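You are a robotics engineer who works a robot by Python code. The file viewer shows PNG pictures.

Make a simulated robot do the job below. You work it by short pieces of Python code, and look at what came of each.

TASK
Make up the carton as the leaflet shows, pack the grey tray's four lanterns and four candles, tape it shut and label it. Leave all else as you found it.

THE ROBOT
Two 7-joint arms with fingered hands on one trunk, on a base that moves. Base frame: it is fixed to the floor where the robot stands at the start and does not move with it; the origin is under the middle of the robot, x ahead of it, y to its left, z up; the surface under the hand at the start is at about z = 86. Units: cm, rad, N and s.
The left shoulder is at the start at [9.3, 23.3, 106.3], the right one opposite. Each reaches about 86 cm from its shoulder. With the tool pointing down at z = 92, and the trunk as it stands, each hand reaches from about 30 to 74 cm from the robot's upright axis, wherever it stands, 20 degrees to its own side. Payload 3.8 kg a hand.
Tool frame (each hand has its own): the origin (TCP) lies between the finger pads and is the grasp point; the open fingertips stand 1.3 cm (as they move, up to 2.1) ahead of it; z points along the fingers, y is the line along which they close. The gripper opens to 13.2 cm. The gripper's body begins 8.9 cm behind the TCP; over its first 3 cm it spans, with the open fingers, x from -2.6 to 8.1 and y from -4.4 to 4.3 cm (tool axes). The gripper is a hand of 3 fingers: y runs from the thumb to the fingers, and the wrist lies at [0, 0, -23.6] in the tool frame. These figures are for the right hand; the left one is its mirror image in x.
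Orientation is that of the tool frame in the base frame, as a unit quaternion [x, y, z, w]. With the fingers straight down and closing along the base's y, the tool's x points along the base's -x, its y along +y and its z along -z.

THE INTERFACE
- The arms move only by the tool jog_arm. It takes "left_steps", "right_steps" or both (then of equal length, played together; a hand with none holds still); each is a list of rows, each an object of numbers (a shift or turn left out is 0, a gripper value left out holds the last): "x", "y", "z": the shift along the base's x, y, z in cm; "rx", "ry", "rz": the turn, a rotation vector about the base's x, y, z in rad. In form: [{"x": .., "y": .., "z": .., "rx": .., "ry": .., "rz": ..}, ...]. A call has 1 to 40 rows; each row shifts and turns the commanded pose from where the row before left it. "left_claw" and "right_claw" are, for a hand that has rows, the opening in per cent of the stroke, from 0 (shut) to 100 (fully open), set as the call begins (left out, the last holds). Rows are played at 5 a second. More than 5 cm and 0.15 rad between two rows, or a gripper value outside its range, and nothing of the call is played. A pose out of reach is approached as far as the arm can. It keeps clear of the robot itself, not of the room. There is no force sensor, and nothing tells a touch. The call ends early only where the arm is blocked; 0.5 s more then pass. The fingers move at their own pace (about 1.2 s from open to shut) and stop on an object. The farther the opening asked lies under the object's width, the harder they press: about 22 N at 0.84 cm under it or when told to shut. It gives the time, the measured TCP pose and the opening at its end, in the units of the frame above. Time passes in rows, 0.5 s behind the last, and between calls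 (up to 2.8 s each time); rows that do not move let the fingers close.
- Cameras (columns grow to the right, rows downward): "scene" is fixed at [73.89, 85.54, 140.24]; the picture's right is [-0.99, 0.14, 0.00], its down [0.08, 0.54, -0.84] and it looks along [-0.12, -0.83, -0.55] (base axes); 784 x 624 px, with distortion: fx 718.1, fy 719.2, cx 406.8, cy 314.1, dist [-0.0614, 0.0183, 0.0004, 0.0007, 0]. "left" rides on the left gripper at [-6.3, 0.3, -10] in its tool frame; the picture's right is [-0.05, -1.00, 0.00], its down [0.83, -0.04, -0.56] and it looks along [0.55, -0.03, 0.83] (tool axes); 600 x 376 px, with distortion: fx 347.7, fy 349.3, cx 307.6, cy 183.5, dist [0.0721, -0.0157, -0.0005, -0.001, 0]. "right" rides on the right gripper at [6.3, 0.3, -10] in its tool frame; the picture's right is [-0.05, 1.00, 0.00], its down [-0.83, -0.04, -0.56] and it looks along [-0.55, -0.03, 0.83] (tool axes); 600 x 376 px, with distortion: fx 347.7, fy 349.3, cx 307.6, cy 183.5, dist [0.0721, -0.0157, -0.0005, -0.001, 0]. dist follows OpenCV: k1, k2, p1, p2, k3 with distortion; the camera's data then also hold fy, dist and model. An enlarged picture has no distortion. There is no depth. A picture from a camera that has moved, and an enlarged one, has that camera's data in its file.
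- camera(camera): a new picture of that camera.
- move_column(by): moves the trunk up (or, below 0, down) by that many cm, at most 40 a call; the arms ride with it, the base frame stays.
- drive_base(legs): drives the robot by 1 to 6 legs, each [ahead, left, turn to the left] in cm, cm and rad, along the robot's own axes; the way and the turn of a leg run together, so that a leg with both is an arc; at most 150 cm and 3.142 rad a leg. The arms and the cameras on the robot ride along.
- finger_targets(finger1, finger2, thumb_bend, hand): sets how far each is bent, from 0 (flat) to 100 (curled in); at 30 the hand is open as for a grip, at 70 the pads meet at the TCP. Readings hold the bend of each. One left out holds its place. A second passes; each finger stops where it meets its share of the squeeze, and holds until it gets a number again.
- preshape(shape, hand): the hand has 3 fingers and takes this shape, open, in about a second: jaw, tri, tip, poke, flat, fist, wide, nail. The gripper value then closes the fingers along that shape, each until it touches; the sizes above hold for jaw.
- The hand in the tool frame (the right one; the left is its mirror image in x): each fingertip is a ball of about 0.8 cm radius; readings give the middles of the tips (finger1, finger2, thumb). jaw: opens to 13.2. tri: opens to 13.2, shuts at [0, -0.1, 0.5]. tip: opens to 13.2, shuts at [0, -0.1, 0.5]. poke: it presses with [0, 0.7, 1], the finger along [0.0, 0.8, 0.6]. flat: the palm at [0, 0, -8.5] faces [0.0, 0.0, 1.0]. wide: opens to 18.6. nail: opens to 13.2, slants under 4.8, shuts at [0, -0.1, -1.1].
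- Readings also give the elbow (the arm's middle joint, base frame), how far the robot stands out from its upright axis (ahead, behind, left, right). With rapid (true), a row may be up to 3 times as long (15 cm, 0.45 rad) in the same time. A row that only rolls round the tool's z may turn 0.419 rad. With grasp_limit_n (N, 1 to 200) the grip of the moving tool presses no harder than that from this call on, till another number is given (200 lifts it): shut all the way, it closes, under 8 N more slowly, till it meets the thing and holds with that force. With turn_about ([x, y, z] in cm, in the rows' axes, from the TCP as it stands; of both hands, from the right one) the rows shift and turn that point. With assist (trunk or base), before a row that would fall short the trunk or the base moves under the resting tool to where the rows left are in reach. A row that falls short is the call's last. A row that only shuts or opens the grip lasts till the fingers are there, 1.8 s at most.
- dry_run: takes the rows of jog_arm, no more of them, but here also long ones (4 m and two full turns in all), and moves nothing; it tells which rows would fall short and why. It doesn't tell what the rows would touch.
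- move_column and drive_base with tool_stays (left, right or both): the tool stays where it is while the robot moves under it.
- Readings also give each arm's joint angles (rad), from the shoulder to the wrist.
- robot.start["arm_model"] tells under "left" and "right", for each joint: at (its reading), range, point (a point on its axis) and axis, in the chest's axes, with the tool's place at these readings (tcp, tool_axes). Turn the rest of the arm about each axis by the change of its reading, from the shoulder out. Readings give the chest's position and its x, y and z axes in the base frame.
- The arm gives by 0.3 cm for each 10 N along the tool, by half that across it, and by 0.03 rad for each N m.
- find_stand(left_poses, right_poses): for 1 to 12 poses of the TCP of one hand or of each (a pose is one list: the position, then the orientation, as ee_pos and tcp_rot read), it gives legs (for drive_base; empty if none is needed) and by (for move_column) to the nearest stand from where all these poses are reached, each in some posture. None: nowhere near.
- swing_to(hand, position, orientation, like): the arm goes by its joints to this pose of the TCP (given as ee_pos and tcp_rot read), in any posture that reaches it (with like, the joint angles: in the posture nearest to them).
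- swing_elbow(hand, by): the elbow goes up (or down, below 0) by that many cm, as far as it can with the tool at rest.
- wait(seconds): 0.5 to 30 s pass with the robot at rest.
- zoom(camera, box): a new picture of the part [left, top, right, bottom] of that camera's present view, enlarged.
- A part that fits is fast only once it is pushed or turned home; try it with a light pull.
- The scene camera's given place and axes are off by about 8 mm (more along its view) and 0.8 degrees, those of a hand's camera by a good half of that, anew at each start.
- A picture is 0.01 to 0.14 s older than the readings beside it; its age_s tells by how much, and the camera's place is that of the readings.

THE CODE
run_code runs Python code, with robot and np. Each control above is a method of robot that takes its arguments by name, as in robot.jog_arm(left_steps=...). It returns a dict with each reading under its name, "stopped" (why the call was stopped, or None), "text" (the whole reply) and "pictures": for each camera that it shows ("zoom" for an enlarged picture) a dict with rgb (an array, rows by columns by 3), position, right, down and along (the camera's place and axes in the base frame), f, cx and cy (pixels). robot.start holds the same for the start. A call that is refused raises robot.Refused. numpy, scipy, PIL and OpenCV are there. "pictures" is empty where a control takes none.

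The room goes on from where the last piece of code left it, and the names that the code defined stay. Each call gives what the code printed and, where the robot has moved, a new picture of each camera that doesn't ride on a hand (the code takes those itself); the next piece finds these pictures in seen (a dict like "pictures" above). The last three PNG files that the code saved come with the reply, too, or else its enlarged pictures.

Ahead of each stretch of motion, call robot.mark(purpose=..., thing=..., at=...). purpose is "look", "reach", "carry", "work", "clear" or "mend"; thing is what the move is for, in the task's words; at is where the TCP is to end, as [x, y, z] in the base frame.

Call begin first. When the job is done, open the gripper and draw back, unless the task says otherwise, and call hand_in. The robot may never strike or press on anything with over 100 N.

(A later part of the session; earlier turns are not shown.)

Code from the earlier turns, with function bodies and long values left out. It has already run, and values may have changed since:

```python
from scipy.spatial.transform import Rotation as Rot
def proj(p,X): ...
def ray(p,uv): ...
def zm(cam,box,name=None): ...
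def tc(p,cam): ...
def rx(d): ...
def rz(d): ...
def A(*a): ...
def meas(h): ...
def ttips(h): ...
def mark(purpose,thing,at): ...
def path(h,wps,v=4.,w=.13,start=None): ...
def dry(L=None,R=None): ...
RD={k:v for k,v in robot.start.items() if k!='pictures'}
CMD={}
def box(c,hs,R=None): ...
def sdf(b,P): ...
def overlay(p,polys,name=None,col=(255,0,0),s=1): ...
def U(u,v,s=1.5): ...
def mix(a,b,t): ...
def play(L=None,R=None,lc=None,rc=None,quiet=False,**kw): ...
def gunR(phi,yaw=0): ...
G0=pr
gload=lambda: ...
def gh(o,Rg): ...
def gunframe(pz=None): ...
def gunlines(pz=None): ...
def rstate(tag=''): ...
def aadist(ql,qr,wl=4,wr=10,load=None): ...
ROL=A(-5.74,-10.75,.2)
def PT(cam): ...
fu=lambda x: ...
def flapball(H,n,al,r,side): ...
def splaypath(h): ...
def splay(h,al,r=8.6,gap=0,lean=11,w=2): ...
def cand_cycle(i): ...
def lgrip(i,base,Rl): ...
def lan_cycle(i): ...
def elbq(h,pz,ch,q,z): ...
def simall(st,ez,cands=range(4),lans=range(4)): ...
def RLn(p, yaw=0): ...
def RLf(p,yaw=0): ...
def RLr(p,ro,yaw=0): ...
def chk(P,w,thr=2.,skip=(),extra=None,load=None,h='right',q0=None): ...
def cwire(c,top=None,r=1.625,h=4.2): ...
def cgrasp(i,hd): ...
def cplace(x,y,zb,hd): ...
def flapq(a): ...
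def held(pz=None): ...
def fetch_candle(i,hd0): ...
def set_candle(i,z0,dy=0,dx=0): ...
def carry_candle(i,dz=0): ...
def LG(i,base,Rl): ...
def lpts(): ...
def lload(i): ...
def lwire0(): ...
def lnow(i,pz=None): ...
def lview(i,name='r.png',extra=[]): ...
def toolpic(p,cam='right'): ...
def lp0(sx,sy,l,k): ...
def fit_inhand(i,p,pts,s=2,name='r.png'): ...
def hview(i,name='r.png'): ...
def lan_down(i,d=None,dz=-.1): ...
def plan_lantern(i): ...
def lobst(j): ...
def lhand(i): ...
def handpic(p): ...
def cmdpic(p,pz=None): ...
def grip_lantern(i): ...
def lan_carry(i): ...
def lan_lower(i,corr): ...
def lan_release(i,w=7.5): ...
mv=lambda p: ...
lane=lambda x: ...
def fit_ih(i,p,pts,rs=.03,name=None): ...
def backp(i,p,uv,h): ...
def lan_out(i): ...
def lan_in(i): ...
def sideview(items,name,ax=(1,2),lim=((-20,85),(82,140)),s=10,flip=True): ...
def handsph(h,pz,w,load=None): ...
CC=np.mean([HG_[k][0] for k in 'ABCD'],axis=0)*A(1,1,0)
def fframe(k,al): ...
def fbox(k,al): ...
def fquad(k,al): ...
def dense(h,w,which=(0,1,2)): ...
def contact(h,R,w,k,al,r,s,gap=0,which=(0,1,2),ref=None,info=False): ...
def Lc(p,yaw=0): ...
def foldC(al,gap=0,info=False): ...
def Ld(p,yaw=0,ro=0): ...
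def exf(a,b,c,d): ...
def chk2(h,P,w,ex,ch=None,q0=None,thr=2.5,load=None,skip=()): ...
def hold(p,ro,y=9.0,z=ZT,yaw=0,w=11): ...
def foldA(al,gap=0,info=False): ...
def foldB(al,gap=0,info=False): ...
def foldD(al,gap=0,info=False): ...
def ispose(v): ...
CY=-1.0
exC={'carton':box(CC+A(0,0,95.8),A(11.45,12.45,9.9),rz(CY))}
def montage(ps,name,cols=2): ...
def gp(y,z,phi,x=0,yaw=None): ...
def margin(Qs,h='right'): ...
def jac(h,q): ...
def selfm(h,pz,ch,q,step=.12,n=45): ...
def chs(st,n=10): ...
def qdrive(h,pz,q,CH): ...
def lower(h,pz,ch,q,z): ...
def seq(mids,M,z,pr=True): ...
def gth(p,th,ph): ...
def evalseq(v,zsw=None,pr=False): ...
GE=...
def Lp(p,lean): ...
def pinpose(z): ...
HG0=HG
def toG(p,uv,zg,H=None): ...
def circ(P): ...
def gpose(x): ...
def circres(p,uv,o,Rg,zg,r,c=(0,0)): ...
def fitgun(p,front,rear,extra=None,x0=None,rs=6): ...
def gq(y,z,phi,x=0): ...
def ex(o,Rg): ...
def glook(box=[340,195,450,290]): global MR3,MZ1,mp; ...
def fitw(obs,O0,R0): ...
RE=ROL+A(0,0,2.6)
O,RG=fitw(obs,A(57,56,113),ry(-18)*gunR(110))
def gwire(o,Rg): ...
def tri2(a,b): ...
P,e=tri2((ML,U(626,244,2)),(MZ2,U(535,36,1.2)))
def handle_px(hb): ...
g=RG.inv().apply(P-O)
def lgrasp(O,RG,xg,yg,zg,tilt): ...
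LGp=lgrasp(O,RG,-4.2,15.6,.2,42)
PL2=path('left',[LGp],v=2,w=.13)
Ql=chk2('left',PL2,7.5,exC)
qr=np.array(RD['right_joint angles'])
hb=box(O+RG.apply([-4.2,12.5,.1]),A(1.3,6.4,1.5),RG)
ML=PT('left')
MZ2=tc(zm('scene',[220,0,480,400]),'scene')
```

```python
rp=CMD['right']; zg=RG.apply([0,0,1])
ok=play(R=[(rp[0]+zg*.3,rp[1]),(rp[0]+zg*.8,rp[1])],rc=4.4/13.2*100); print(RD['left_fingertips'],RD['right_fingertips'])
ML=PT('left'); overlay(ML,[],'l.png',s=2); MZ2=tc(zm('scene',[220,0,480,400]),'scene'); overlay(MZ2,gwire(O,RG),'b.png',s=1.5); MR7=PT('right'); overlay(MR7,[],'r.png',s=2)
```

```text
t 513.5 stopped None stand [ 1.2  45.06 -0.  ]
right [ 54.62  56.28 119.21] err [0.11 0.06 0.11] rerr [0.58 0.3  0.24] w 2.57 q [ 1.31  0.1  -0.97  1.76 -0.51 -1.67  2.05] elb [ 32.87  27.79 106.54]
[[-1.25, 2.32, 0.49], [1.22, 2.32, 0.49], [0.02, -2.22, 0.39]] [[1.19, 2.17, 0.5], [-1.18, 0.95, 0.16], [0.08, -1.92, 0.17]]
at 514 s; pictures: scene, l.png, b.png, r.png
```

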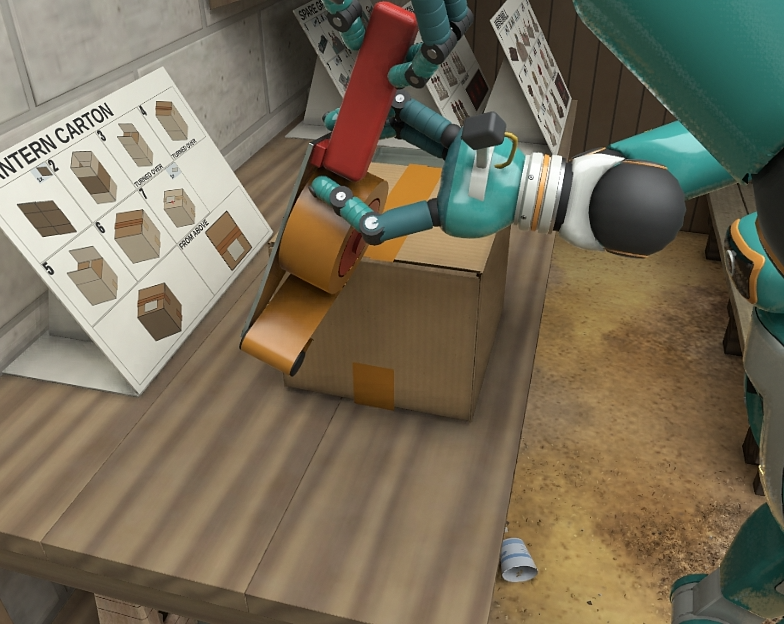

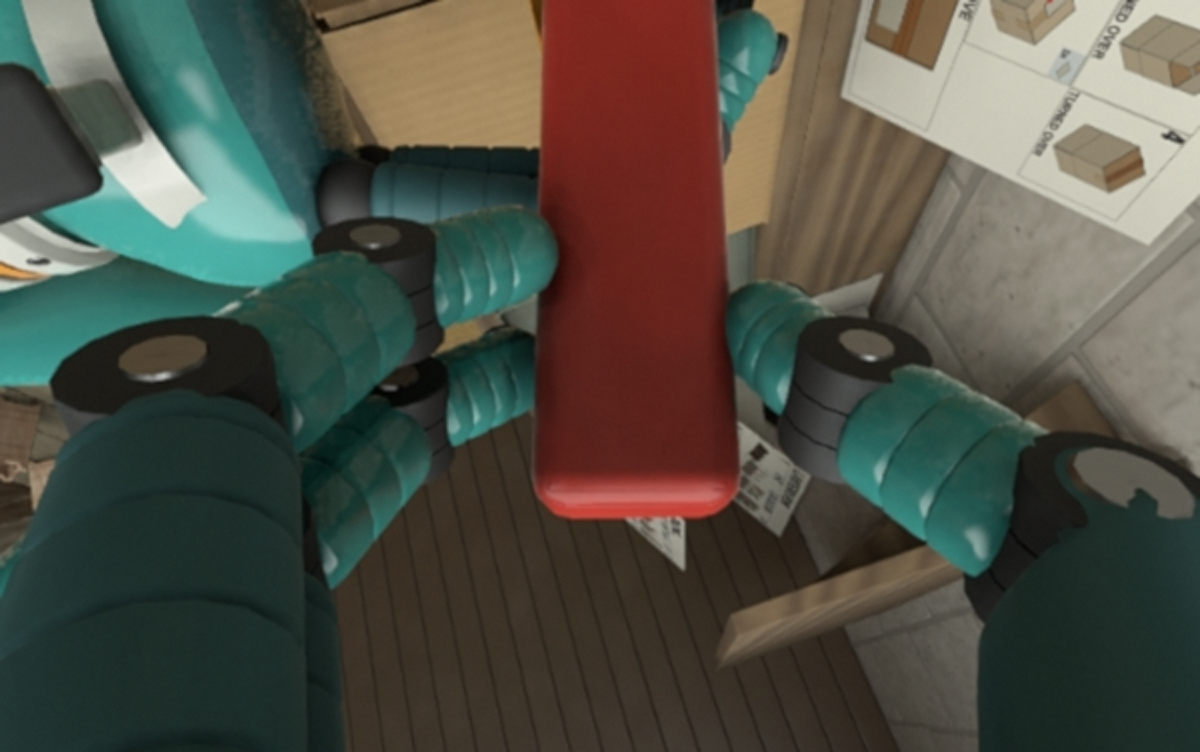

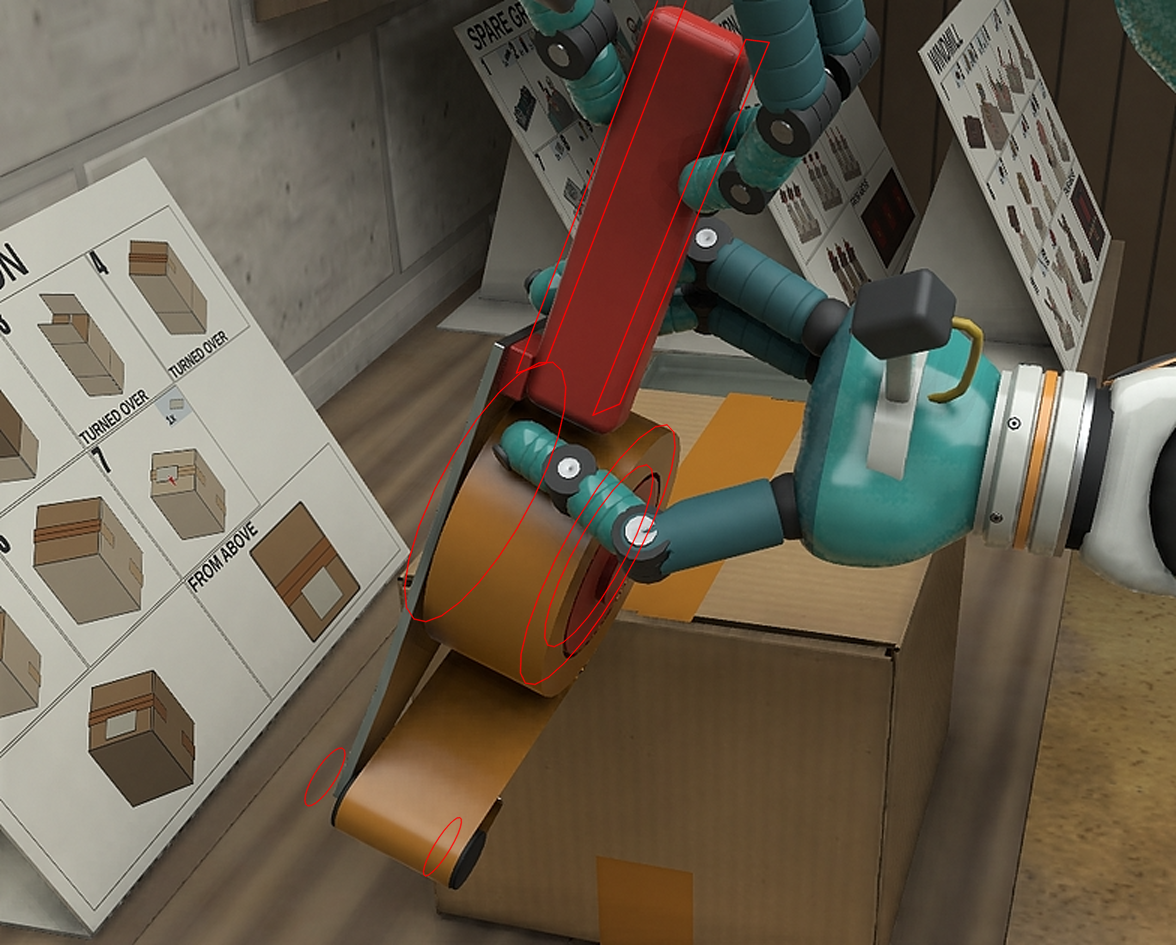

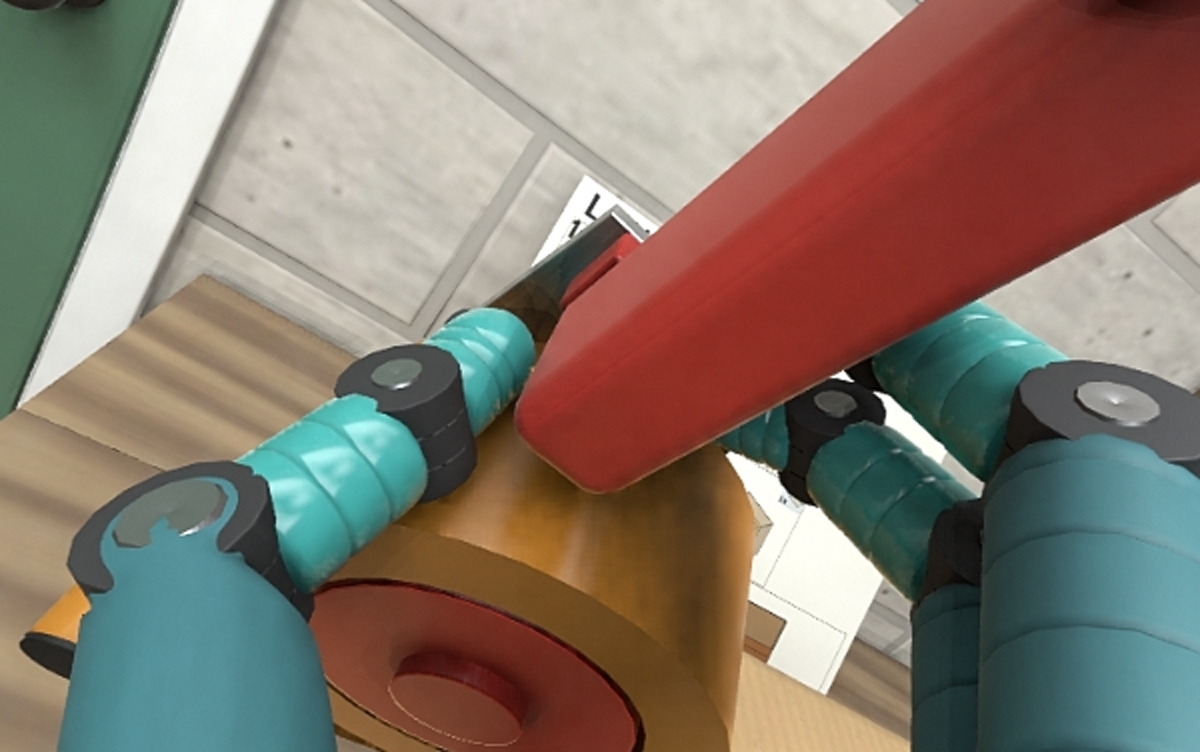

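```python
obs=[('pt',MR7,RE,U(50,655,2)),('pt',MZ2,RE,U(470,858,1.5))]+[('c',MR7,(2.45,5.44),U(*u,2)) for u in[(400,525),(520,558),(630,628),(715,720)]]+[('c',MR7,(2.45,3.81),U(*u,2)) for u in[(370,578),(480,595),(590,670),(642,745)]]+[('c',MZ2,(2.45,5.44),U(*u,1.5)) for u in[(543,680),(553,694),(565,600),(680,440),(670,423)]]+[('c',MZ2,(-2.45,5.44),U(*u,1.5)) for u in[(425,600),(433,628),(443,525)]]+[('pt',ML,A(-3.9,18.7,.1),U(637,510,2)),('pt',MZ2,A(-3.9,18.7,.1),U(700,26,1.5))]
O,RG=fitw(obs,O,RG); print(O,RG.apply([0,1,0]),RG.apply([0,0,1]))
lq=CMD['left']; GL=(RG.inv().apply(lq[0]-O),RG.inv()*lq[1])      # left hand in the gun frame
HG=HG0
O2=A(54.8,57.5,112.3); RG2=gunR(101,CY); L2=(O2+RG2.apply(GL[0]),RG2*GL[1])
rp=CMD['right']; zg=RG.apply([0,0,1])
Ra=[(rp[0]+zg*d,rp[1]) for d in(1.5,3.4,5.6)]
RPRE=gh(O2+A(-7.2,0,0),RG2)
Rb=path('right',[(Ra[-1][0]+A(-1.8,.4,-2),mix(rp[1],RPRE[1],.35)),RPRE],start=Ra[-1],v=2.2,w=.13)
Lb_=path('left',[L2],v=1.2,w=.055); print(len(Rb),len(Lb_)); n=max(len(Rb),len(Lb_)); Rb+=[Rb[-1]]*(n-len(Rb)); Lb_+=[Lb_[-1]]*(n-len(Lb_))
Qr=chk2('right',Ra+Rb,13,exC,thr=4); Ql=chk2('left',Lb_,2.9,exC)
print('arms',[aadist(a,b,2.9,13) for a,b in zip(Ql,Qr[3:])])
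def gunat(lpz): Rg=lpz[1]*GL[1].inv(); return lpz[0]-Rg.apply(GL[0]),Rg
def gundist(pz,w,O_,R_):
    X,r=handsph('right',pz,w); B_=[box(O_,A(5.44,5.44,2.5),R_),box(O_+R_.apply([-3.7,12.5,0]),A(1.5,6.4,1.6),R_),box(O_+R_.apply([-4.8,-8.5,0]),A(2.5,3.6,2.7),R_)]; return round(float(min((sdf(b,X)-r).min() for b in B_)),1)
print([gundist(p,4.4,O,RG) for p in Ra],[gundist(p,w_,*gunat(l)) for p,l,w_ in zip(Rb,Lb_,np.clip(5+2*np.arange(n),0,13))])
dry(L=[lq]*3+Lb_,R=Ra+Rb)
```

```text
res [0.2 2.4 1.  1.3 0.5 0.6 0.5 0.8 0.4 1.3 0.7 0.1 0.6 0.2 1.5 2.  2.5 1.1 2.5 0.8 0.3 2.8 2.4 0.1]
[ 55.47  55.05 112.74] [-0.33 -0.15  0.93] [-0.94  0.12 -0.31]
7 7
r 10 e0.00 dq 0.10 q2 -0.15..0.09 q4 1.77..1.88 |q5| 0.84 |q6| 1.83 |q7| 2.62 elb [26. 33. 98.] {}
l 7 e0.00 dq 0.11 q2 0.91..1.14 q4 0.89..1.41 |q5| 0.99 |q6| 1.77 |q7| 0.65 elb [ 31.  80. 135.] {}
arms [5.8, 7.3, 8.9, 10.7, 12.6, 12.7, 12.7]
[-2.0, -0.5, 1.1] [1.7, 2.3, 3.0, 3.1, 3.2, 3.4, 2.9]
every row is in reach
left fingertips at the last pose, as now bent (base frame): [[71.3, 35.2, 127.7], [70.2, 33.3, 128.8], [74.7, 32.4, 128.4]]
right fingertips at the last pose, as now bent (base frame): [[65.5, 32.1, 113.6], [65.8, 33.3, 111.2], [68.0, 37.7, 112.7]]
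at 514 s; pictures: scene
```

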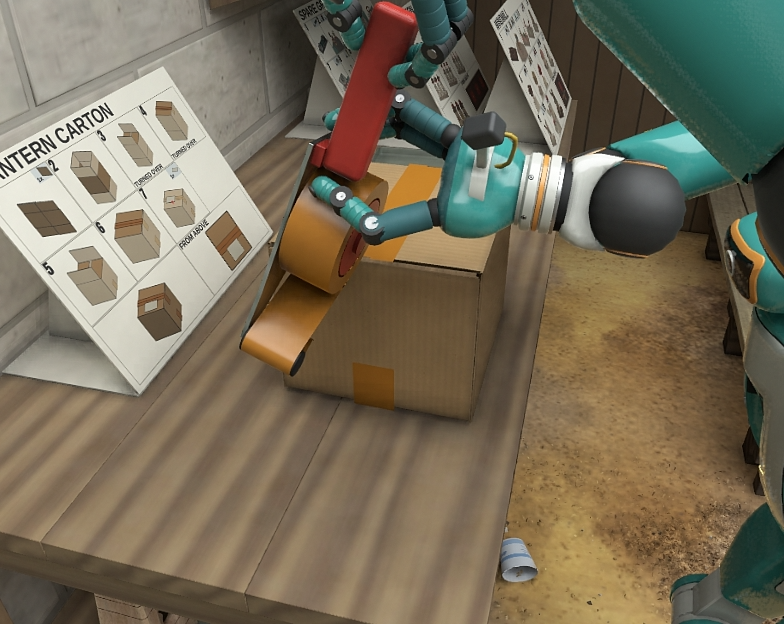

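```python
ok=play(R=[(p+A(0,.15,.2),R) for p,R in Ra],quiet=True)
ok=play(L=Lb_,R=Rb,rc=100); print(RD['left_fingertips'])
O,RG=gunat(CMD['left'])
ML=PT('left'); overlay(ML,gwire(O,RG),'l.png',s=2); MZ2=tc(zm('scene',[220,0,480,400]),'scene'); overlay(MZ2,gwire(O,RG),'b.png',s=1.5); MR7=PT('right'); overlay(MR7,gwire(O,RG),'r.png',s=2)
```

```text
t 517.3 stopped None stand [ 1.2  45.06 -0.  ]
left [ 54.85  58.39 128.8 ] err [ 0.01 -0.02 -0.  ] rerr [-0.14 -0.27 -0.56] w 2.78 q [ 2.03  0.91 -1.2   0.89 -0.93  1.77  0.58] elb [ 30.47  80.17 134.81]
right [ 48.35  57.58 112.53] err [0.2  0.08 0.16] rerr [ 0.27 -0.05  0.27] w 13.11 q [ 0.98 -0.19 -0.95  1.76 -0.89 -1.69  2.58] elb [24.56 33.32 97.82]
[[-1.25, 2.11, 0.43], [1.22, 2.32, 0.49], [-0.05, -2.16, 0.39]]
at 517 s; pictures: scene, l.png, b.png, r.png
```

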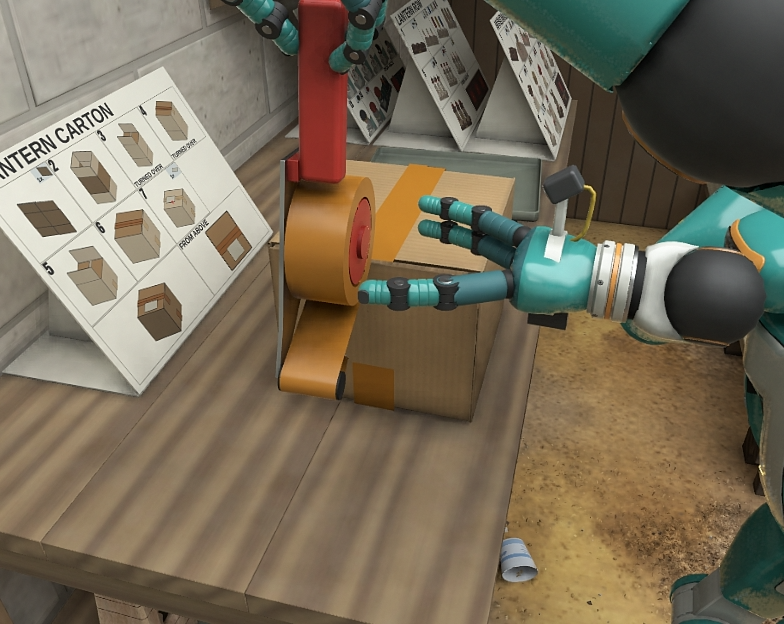

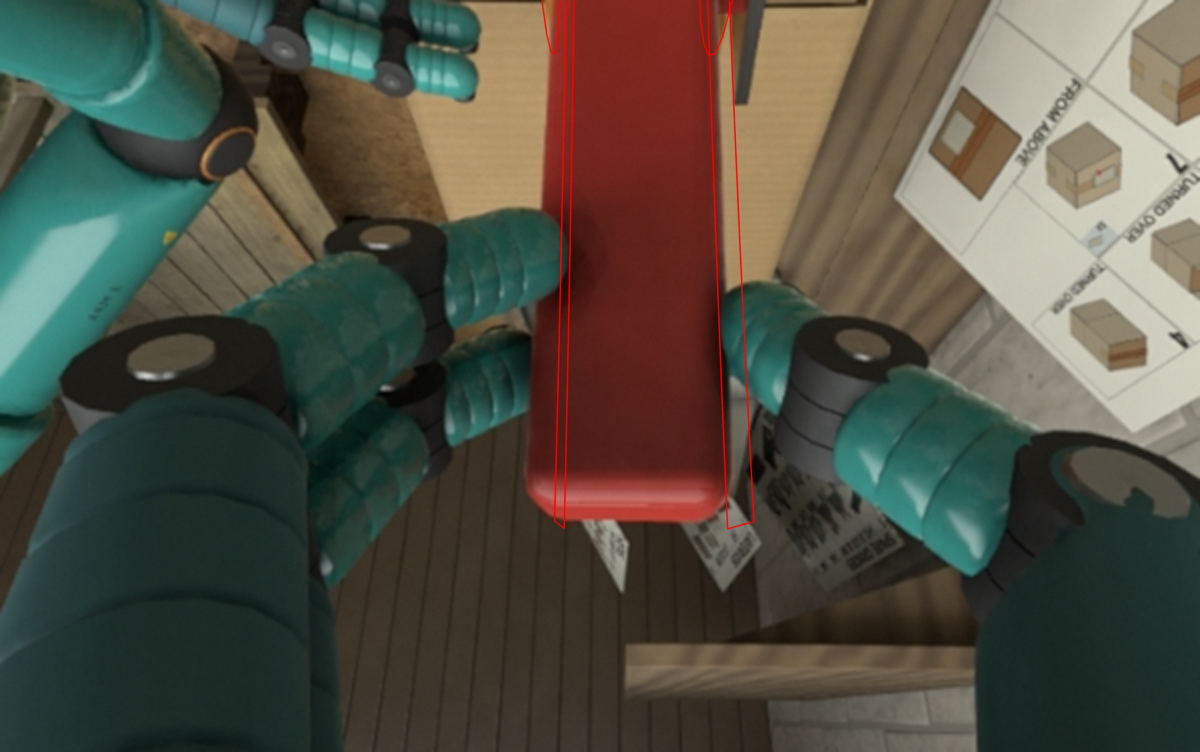

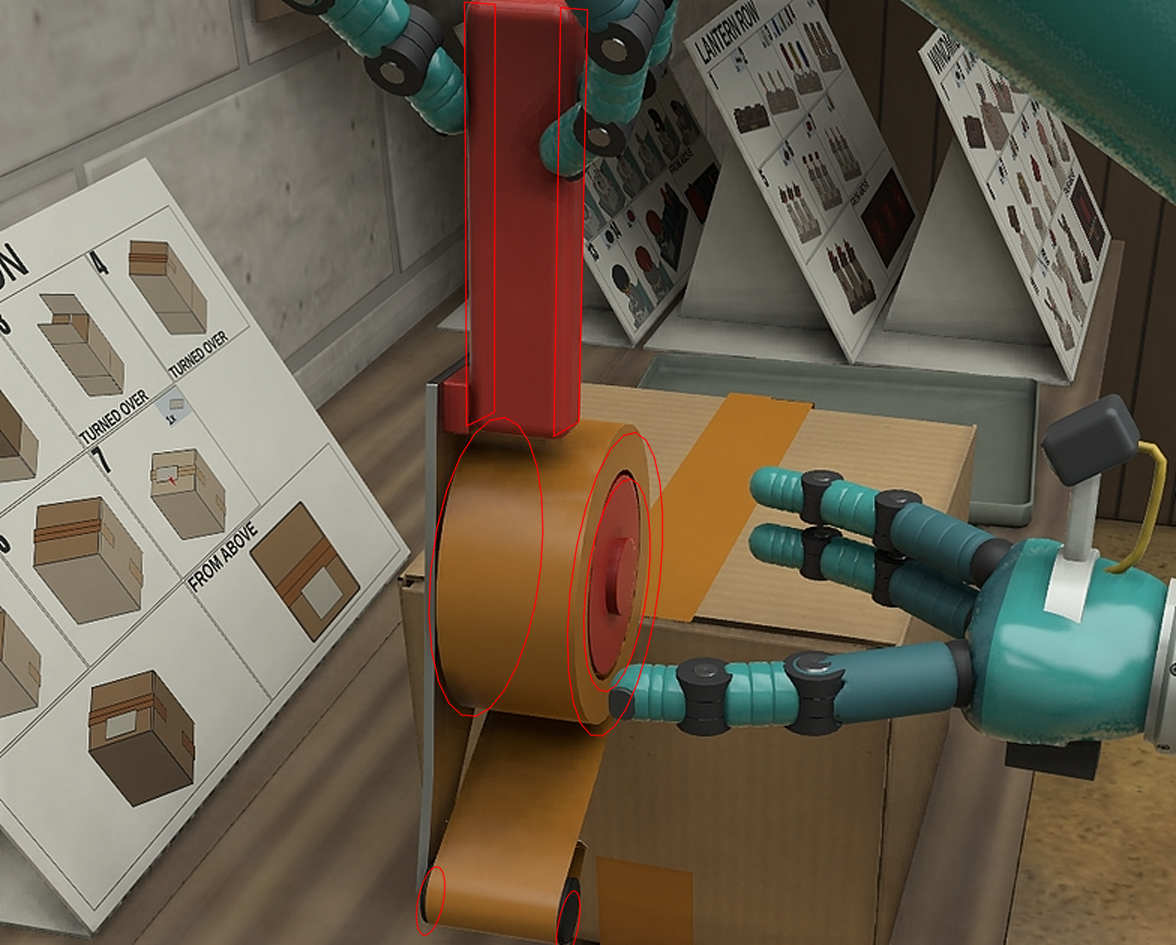

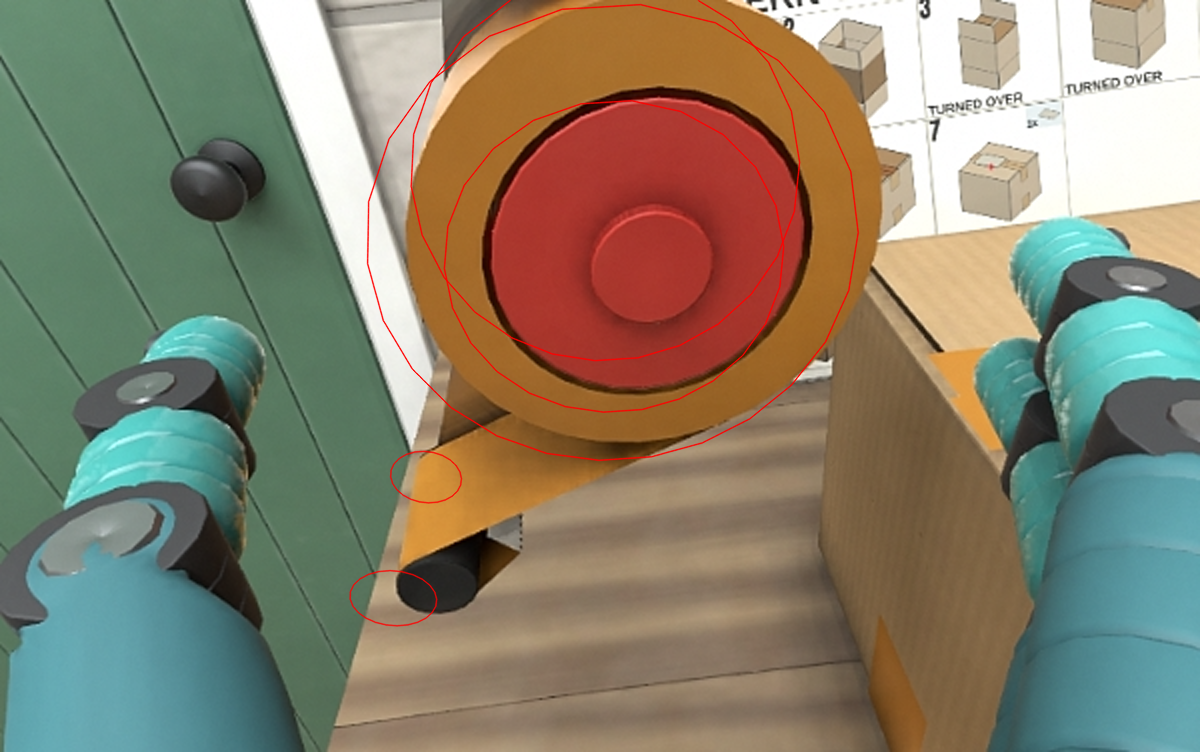

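```python
MZ5=tc(zm('scene',[250,160,400,410]),'scene')
obs=[('pt',MR7,RE,U(436,587,2))]+[('c',MR7,(2.45,5.44),U(*u,2)) for u in[(407,235),(882,205),(640,443),(450,85),(820,55),(470,385),(820,355)]]+[('c',MR7,(2.45,3.81),U(*u,2)) for u in[(483,245),(812,228),(660,87),(630,393),(530,135),(770,345)]]+[('pt',MZ2,RE,U(568,908,1.5))]+[('c',MZ2,(2.45,5.44),U(*u,1.5)) for u in[(567,640),(595,724),(625,424),(648,500)]]+[('c',MZ2,(-2.45,5.44),U(*u,1.5)) for u in[(437,620),(450,698)]]
O,RG=fitw(obs,O+A(0,-.7,.3),RG); print(O,RG.apply([0,1,0]),RG.apply([0,0,1]))
overlay(MZ5,gwire(O,RG),'b.png',s=1.5); overlay(MR7,gwire(O,RG),'r.png',s=2)
mp=meas('right'); print('in hand',mp[1].inv().apply(O-mp[0]),np.degrees((gh(O,RG)[1]*mp[1].inv()).as_rotvec()))
```

```text
res [-0.2  0.4  0.6  0.1  0.5  2.   0.1  0.5  0.3  0.5  0.4  0.4  0.6  1.1  2.5  0.1  0.6  0.6  1.   1.   0.7  3.1  0.4]
[ 55.29  56.82 112.37] [-0.02 -0.16  0.99] [-1.   -0.03 -0.03]
in hand [-0.07  0.32  6.97] [-2.14 -1.44  2.44]
at 517 s; pictures: b.png, r.png
```

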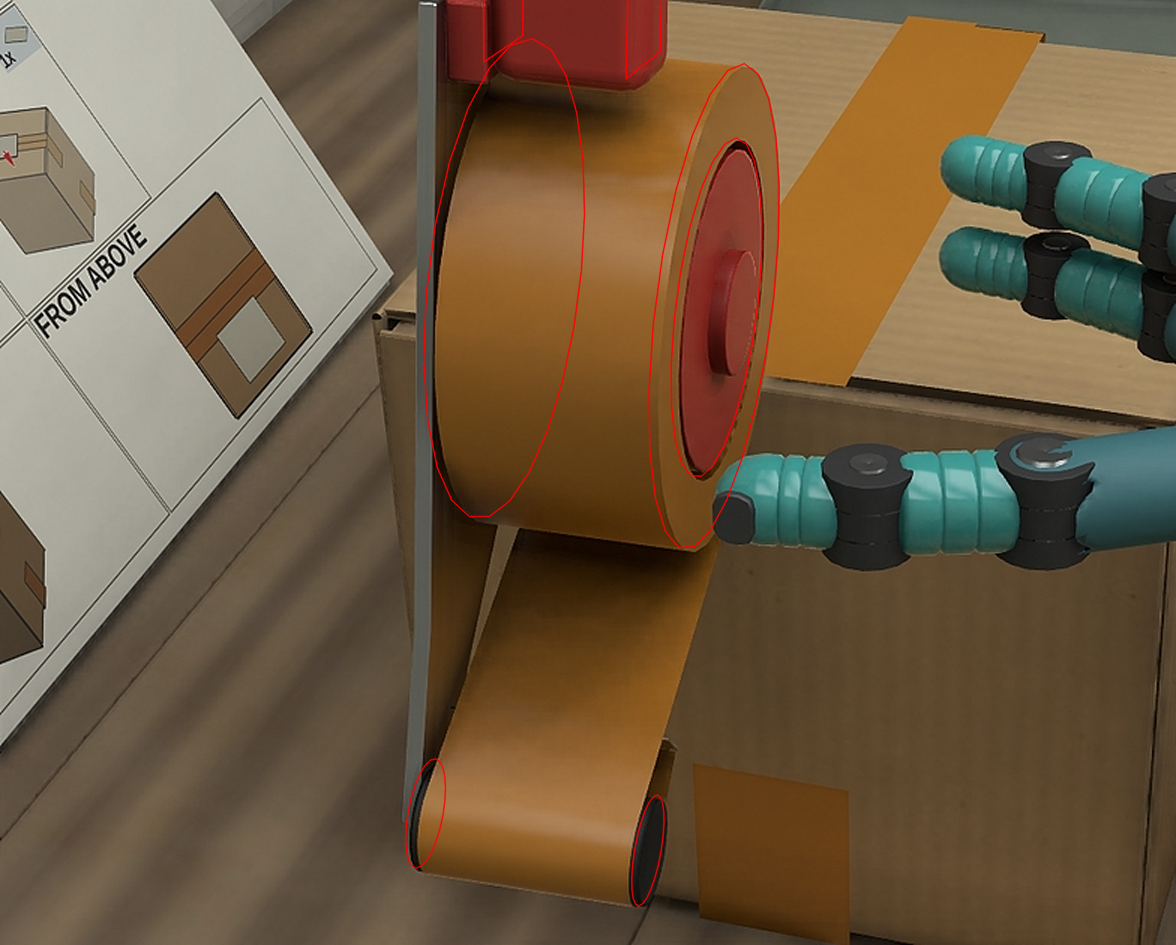

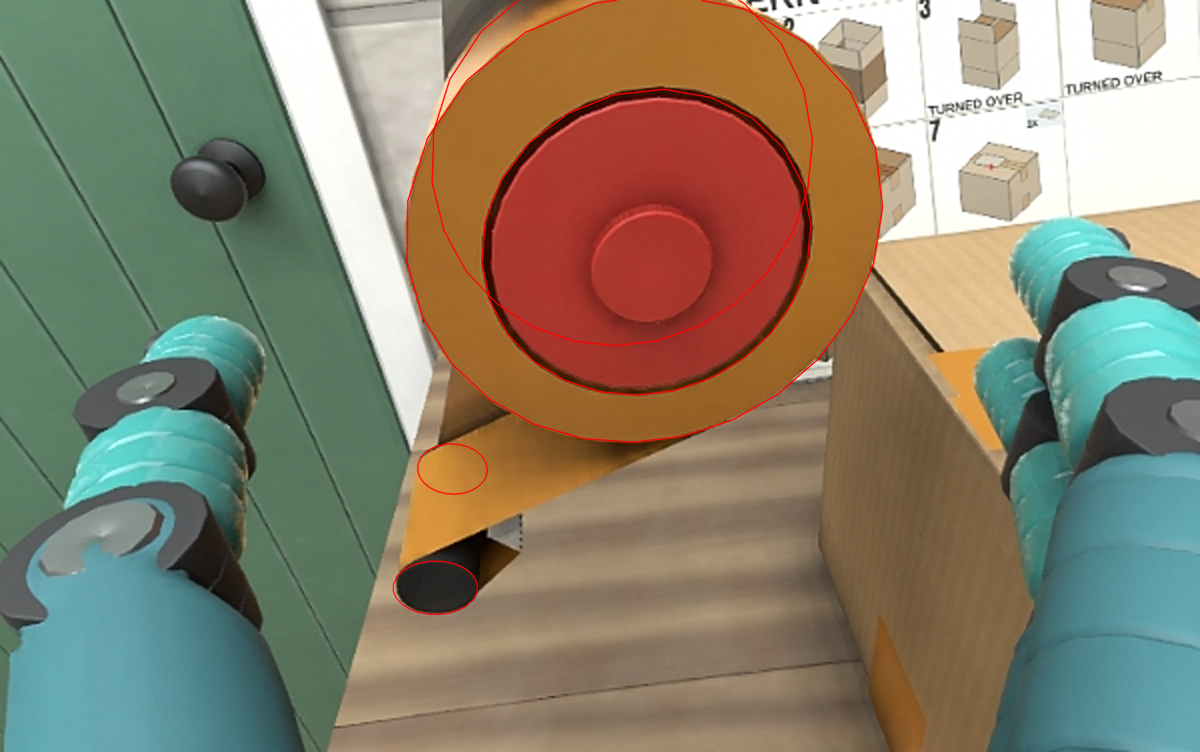

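```python
OFF=A(.15,.12,.15)
tg=gh(O,RG); tg=(tg[0]-OFF+tg[1].apply([-.15,0,0]),tg[1])
Pin=[(tg[0]+tg[1].apply([0,0,-d]),tg[1]) for d in(5,2.8,1.1,.2,0)]
Qr=chk2('right',Pin,13,exC,thr=4); ql=np.array(RD['left_joint angles']); print([aadist(ql,b,2.9,13) for b in Qr])
ok=play(R=Pin); print(RD['left_fingertips'])
GH1=PT('right'); montage([G0,GH1],'a.png'); overlay(GH1,gwire(O,RG),'r.png',s=2)
```

```text
r 5 e0.00 dq 0.09 q2 -0.11..-0.09 q4 1.65..1.78 |q5| 0.84 |q6| 1.60 |q7| 2.63 elb [27. 31. 98.] {}
[13.9, 12.3, 11.1, 10.5, 10.4]
t 518.7 stopped None stand [ 1.2  45.06 -0.  ]
right [ 55.78  56.75 112.23] err [0.09 0.02 0.07] rerr [ 0.07 -0.03  0.03] w 13.11 q [ 1.03 -0.09 -0.85  1.64 -0.78 -1.48  2.64] elb [26.98 30.93 98.92]
[[-1.25, 2.11, 0.43], [1.22, 2.32, 0.49], [-0.05, -2.16, 0.39]]
at 519 s; pictures: scene, a.png, r.png
```

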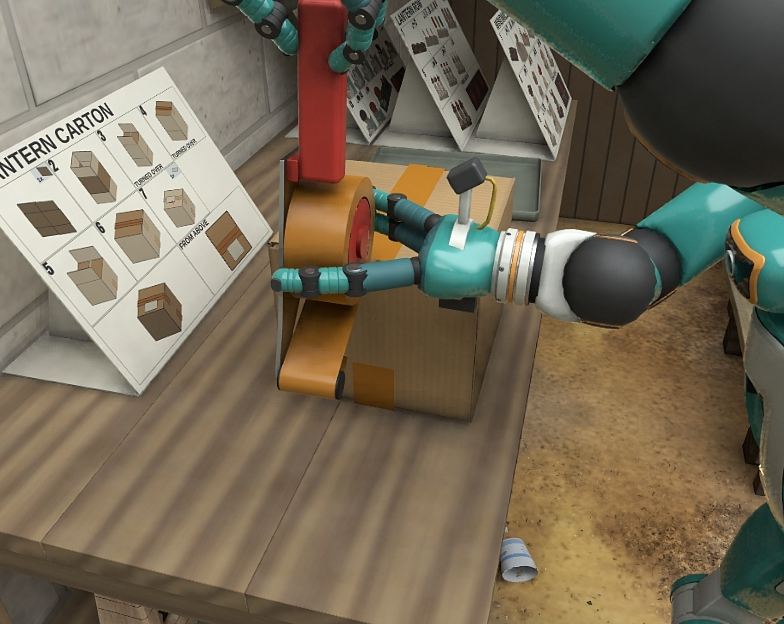

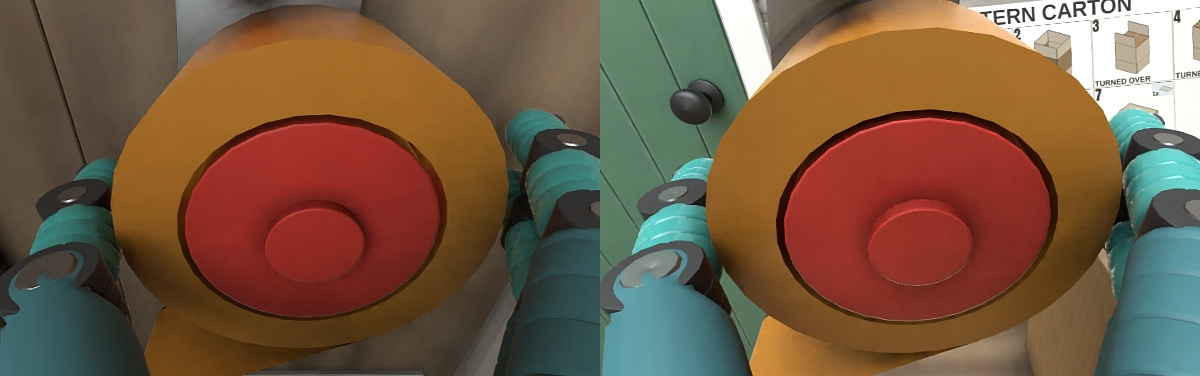

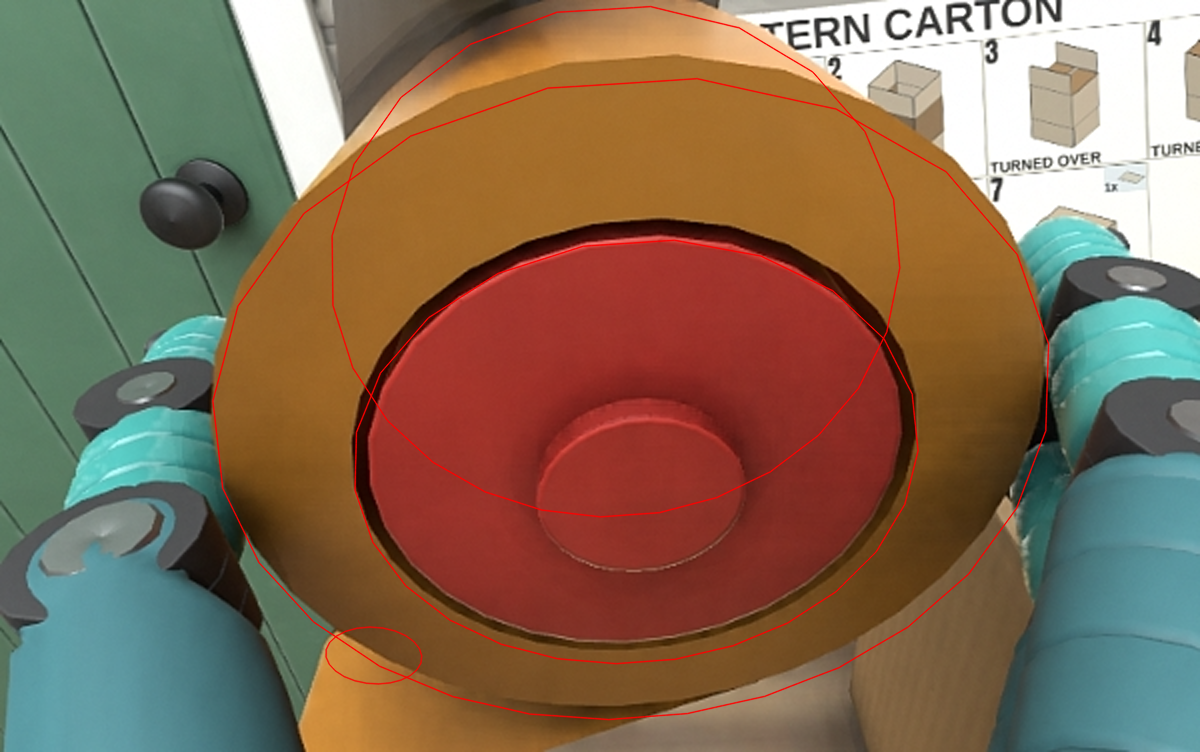

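```python
FR0=[(242,410),(1016,400),(640,104),(600,706),(370,190),(890,165),(335,620),(900,595)]
x_,_=fitgun(GE,FR0,[(640,31),(520,48),(760,55)],lambda o,Rg:[(Rg*HG0[1]).as_rotvec()[2]*100],rs=2)
x_,_=fitgun(GH1,[(213,410),(1046,380),(670,56),(600,707),(330,162),(920,130),(330,625),(940,580)],[],lambda o,Rg:[(Rg*HG0[1]).as_rotvec()[2]*100],rs=1)
print(_[0])
```

```text
x [-0.05 -0.12 -0.06 -0.82  2.11 -0.04] res [-0.5  0.8 -0.8  1.   1.  -0.4 -0.3 -1.3 -0.3 -0.7  1.9 -0.4  1.1  0. ]
x [-0.11  0.42  0.34 -0.29  0.7  -0.02] res [-0.8  0.3 -0.6  0.1  0.8  0.2  0.4 -0.4 -0.3  0.7  0. ]
[ 0.36  0.01 -0.89]
at 519 s; pictures: none, as the robot has not moved
```

```python
rp=CMD['right']; tg=(rp[0]+rp[1].apply([.25,0,-.05]),rp[1])
ok=play(R=[tg]*7,rc=0,grasp_limit_n=200); print(RD['right_fingertips'],RD['left_fingertips'])
GH2=PT('right'); montage([GE,GH2],'a.png')
```

```text
t 520.6 stopped None stand [ 1.2  45.06 -0.  ]
right [ 55.82  56.72 112.53] err [ 0.19 -0.    0.12] rerr [ 0.15 -0.02  0.11] w 9.86 q [ 1.03 -0.09 -0.85  1.64 -0.78 -1.48  2.63] elb [26.74 31.01 99.07]
[[1.21, 5.58, 0.46], [-1.19, 5.71, 0.51], [-0.01, -6.07, 0.4]] [[-1.2, 2.07, 0.48], [1.22, 2.32, 0.49], [-0.05, -2.16, 0.39]]
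at 521 s; pictures: scene, a.png
```

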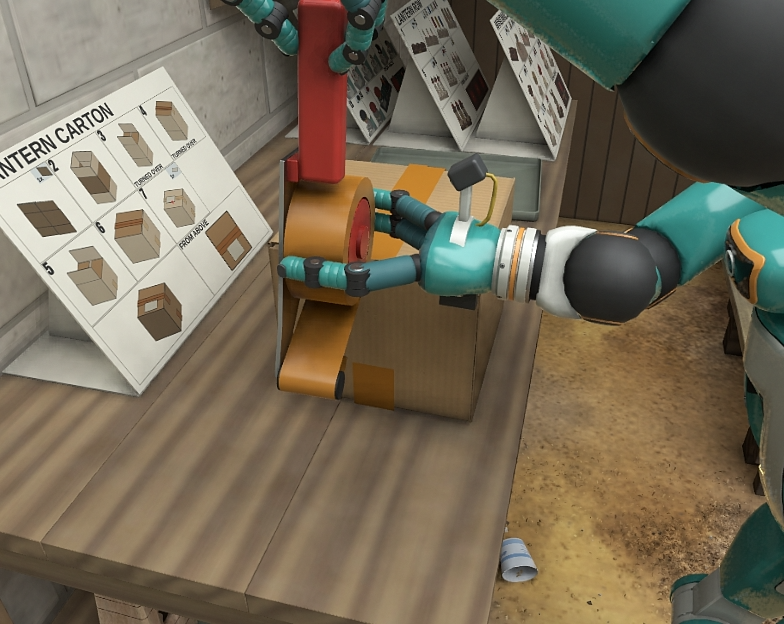

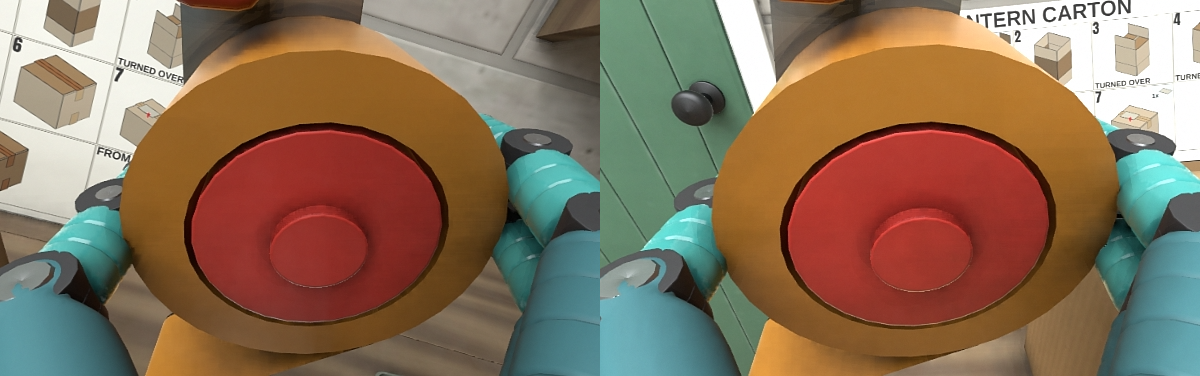

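```python
CC=CC+A(0,.3,0); exC={'carton':box(CC+A(0,0,95.8),A(11.45,12.45,9.9),rz(CY))}
mp=meas('right')
x_,(oh,Rh_)=fitgun(GH2,[(226,412),(1033,390),(660,88),(600,714),(350,178),(900,155),(335,630),(925,590)],[(640,14)],lambda o,Rg:np.r_[(proj(MZ5,[mp[0]+mp[1].apply(o+Rg.apply(RE))])[0]-U(651,851,1.5))/4,(proj(MR7,[mp[0]+mp[1].apply(o+Rg.apply(RE))])[0]-U(436,587,2))/2],rs=1.5)
print(oh); HG=(Rh_.inv().apply(-oh),Rh_.inv()); HG2=HG
O,RG=gunframe(mp); print(O,O+RG.apply(ROL))
lq=CMD['left']; zl=lq[1].apply([0,0,1])
HOLD=hold(38,180,9.0,105.62-.3)
LW=[(lq[0]-zl*3+A(0,1,0),lq[1]),(lq[0]-zl*5+A(-.5,5,-1),lq[1]),(A(54,63,124),mix(lq[1],HOLD[1],.5)),(HOLD[0]+A(0,5,7),HOLD[1]),(HOLD[0]+A(0,.6,1.6),HOLD[1]),(HOLD[0]+A(0,0,.5),HOLD[1]),HOLD]
PLq=[lq]+path('left',LW,v=3.4,w=.12)
RW=[gq(24,107,98),gq(14,109.8,98),gq(-10,109.8,102),gq(-17,107.5,108),gq(-17.3,102,112),gq(-15.2,99.2,112)]
PRq=[CMD['right']]*3+path('right',RW,v=4.2,w=.12); n=max(len(PLq),len(PRq)); print(len(PLq),len(PRq)); PLq=PLq[:5]+[PLq[4]]*0+PLq[5:]; PLq+=[PLq[-1]]*(n-len(PLq)); PRq+=[PRq[-1]]*(n-len(PRq))
Ql=chk2('left',PLq,11,exC); Qr=chk2('right',PRq,9.7,exC,load=gload(),thr=4); print(margin(Qr).round(2))
print([aadist(a,b,11,9.7,load=gload()) for a,b in zip(Ql,Qr)]); dry(L=PLq,R=PRq)
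```

```text
x [-0.11  0.08  0.21 -0.51  0.39 -0.14] res [-1.3  1.1 -0.3  1.9  1.1  0.4  0.1 -1.9  0.5 -0.3  0.3  2.1 -1.1 -0.9  1.6]
[ 0.02 -0.04 -0.76]
[ 55.06  56.78 112.54] [ 54.74  64.19 102.87]
18 20
l 20 e0.00 dq 0.18 q2 0.85..1.11 q4 0.67..1.33 |q5| 0.93 |q6| 1.95 |q7| 0.63 elb [ 33.  83. 121.] {'carton': (-0.4, 19, 36)}
r 20 e0.00 dq 0.12 q2 -0.09..0.62 q4 1.65..2.38 |q5| 0.79 |q6| 1.60 |q7| 2.62 elb [ 8.  7. 89.] {'carton': (1.6, 19, 75)}
[1.36 0.31 1.71 0.13 2.08 0.41 0.38]
[3.6, 3.8, 4.3, 7.2, 10.7, 12.3, 12.5, 12.8, 13.6, 14.7, 16.1, 17.5, 18.1, 20.1, 20.8, 21.6, 23.3, 23.6, 24.3, 23.1]
every row is in reach
left fingertips at the last pose, as now bent (base frame): [[65.6, 22.1, 105.7], [64.9, 20.7, 107.6], [69.2, 19.8, 106.4]]
right fingertips at the last pose, as now bent (base frame): [[53.0, -15.8, 106.8], [53.1, -15.3, 104.4], [58.0, -5.4, 108.4]]
at 521 s; pictures: scene
```

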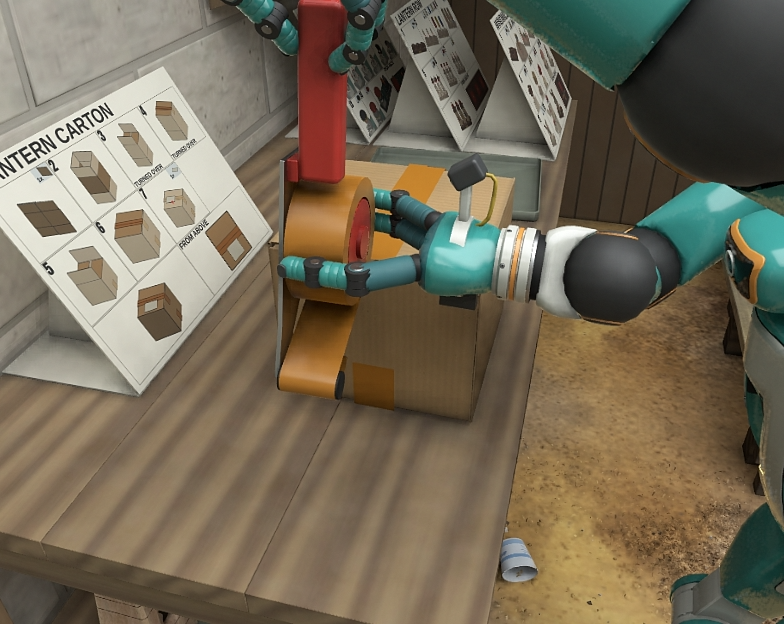

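```python
LW=[(lq[0]+A(-.4,4.5,.6),rx(-4)*lq[1]),(A(54,65,123.5),mix(lq[1],HOLD[1],.6)),(HOLD[0]+A(0,5,7),HOLD[1]),(HOLD[0]+A(0,.6,1.6),HOLD[1]),(HOLD[0]+A(0,0,.5),HOLD[1]),HOLD]
PLq=path('left',LW,v=3.,w=.12); PRq=[CMD['right']]*1+path('right',RW,v=4.2,w=.12); n=max(len(PLq),len(PRq)); PLq+=[PLq[-1]]*(n-len(PLq)); PRq+=[PRq[-1]]*(n-len(PRq))
Ql=chk2('left',PLq,11,exC); Qr=chk2('right',PRq,9.7,exC,load=gload(),thr=4); ad=[aadist(a,b,11,9.7,load=gload()) for a,b in zip(Ql,Qr)]; print(ad)
mark('mend','tape gun: second strip',PRq[-1][0])
ok=play(L=[lq],lc=11/18.6*100); GH3=PT('right'); print(RD['right_fingertips'])
if RD['left_width']>7 and RD['right_width']>9.3 and min(ad)>2.5:
    ok=play(L=PLq,R=PRq); e0=rstate('free'); print((ttips('left')-CC).round(2).tolist())
GH4=PT('right'); montage([GH2,GH3,GH4],'a.png'); La=PT('left'); overlay(La,gunlines(meas('right')),'l.png',s=2); Sa=PT('scene')
```

```text
l 18 e0.00 dq 0.07 q2 0.85..1.14 q4 0.89..1.33 |q5| 0.90 |q6| 1.80 |q7| 0.64 elb [ 33.  83. 120.] {'carton': (-0.4, 17, 36)}
r 18 e0.00 dq 0.12 q2 -0.09..0.63 q4 1.65..2.38 |q5| 0.78 |q6| 1.60 |q7| 2.62 elb [ 8.  7. 89.] {'carton': (1.6, 17, 75)}
[4.3, 6.6, 8.1, 10.2, 11.8, 12.1, 13.7, 15.4, 17.3, 19.3, 20.5, 21.9, 22.5, 23.2, 23.9, 23.7, 24.3, 23.1]
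t 522.5 stopped None stand [ 1.2  45.06 -0.  ]
left [ 54.85  58.43 128.81] err [0.01 0.02 0.01] rerr [-0.27 -0.44 -0.51] w 10.9 q [ 2.03  0.91 -1.2   0.89 -0.93  1.77  0.58] elb [ 30.24  79.88 134.78]
[[1.21, 5.58, 0.46], [-1.16, 5.66, 0.49], [-0.01, -6.06, 0.42]]
t 526.6 stopped None stand [ 1.2  45.06 -0.  ]
left [ 54.71  44.66 107.17] err [ 0.12 -0.05  0.29] rerr [-0.44 -0.71  0.06] w 10.91 q [ 1.54  0.85 -1.2   1.33 -0.81  1.04  0.62] elb [ 33.01  82.9  120.26]
right [ 54.89  11.11 107.11] err [0.09 0.16 0.29] rerr [0.18 0.09 0.21] w 9.75 q [ 0.21  0.5   0.09  2.24  0.02 -0.82  2.29] elb [ 7.98  5.71 90.3 ]
free roller(carton) [ -0.11 -15.14  99.37] err [0.04 0.18 0.32] rerr [0.18 0.09 0.21] w 9.75 | left err [ 0.12 -0.05  0.29]
[[-6.03, 9.41, 106.32], [-5.94, 7.93, 108.24], [6.58, 8.62, 106.51]]
at 527 s; pictures: scene, a.png, l.png
```

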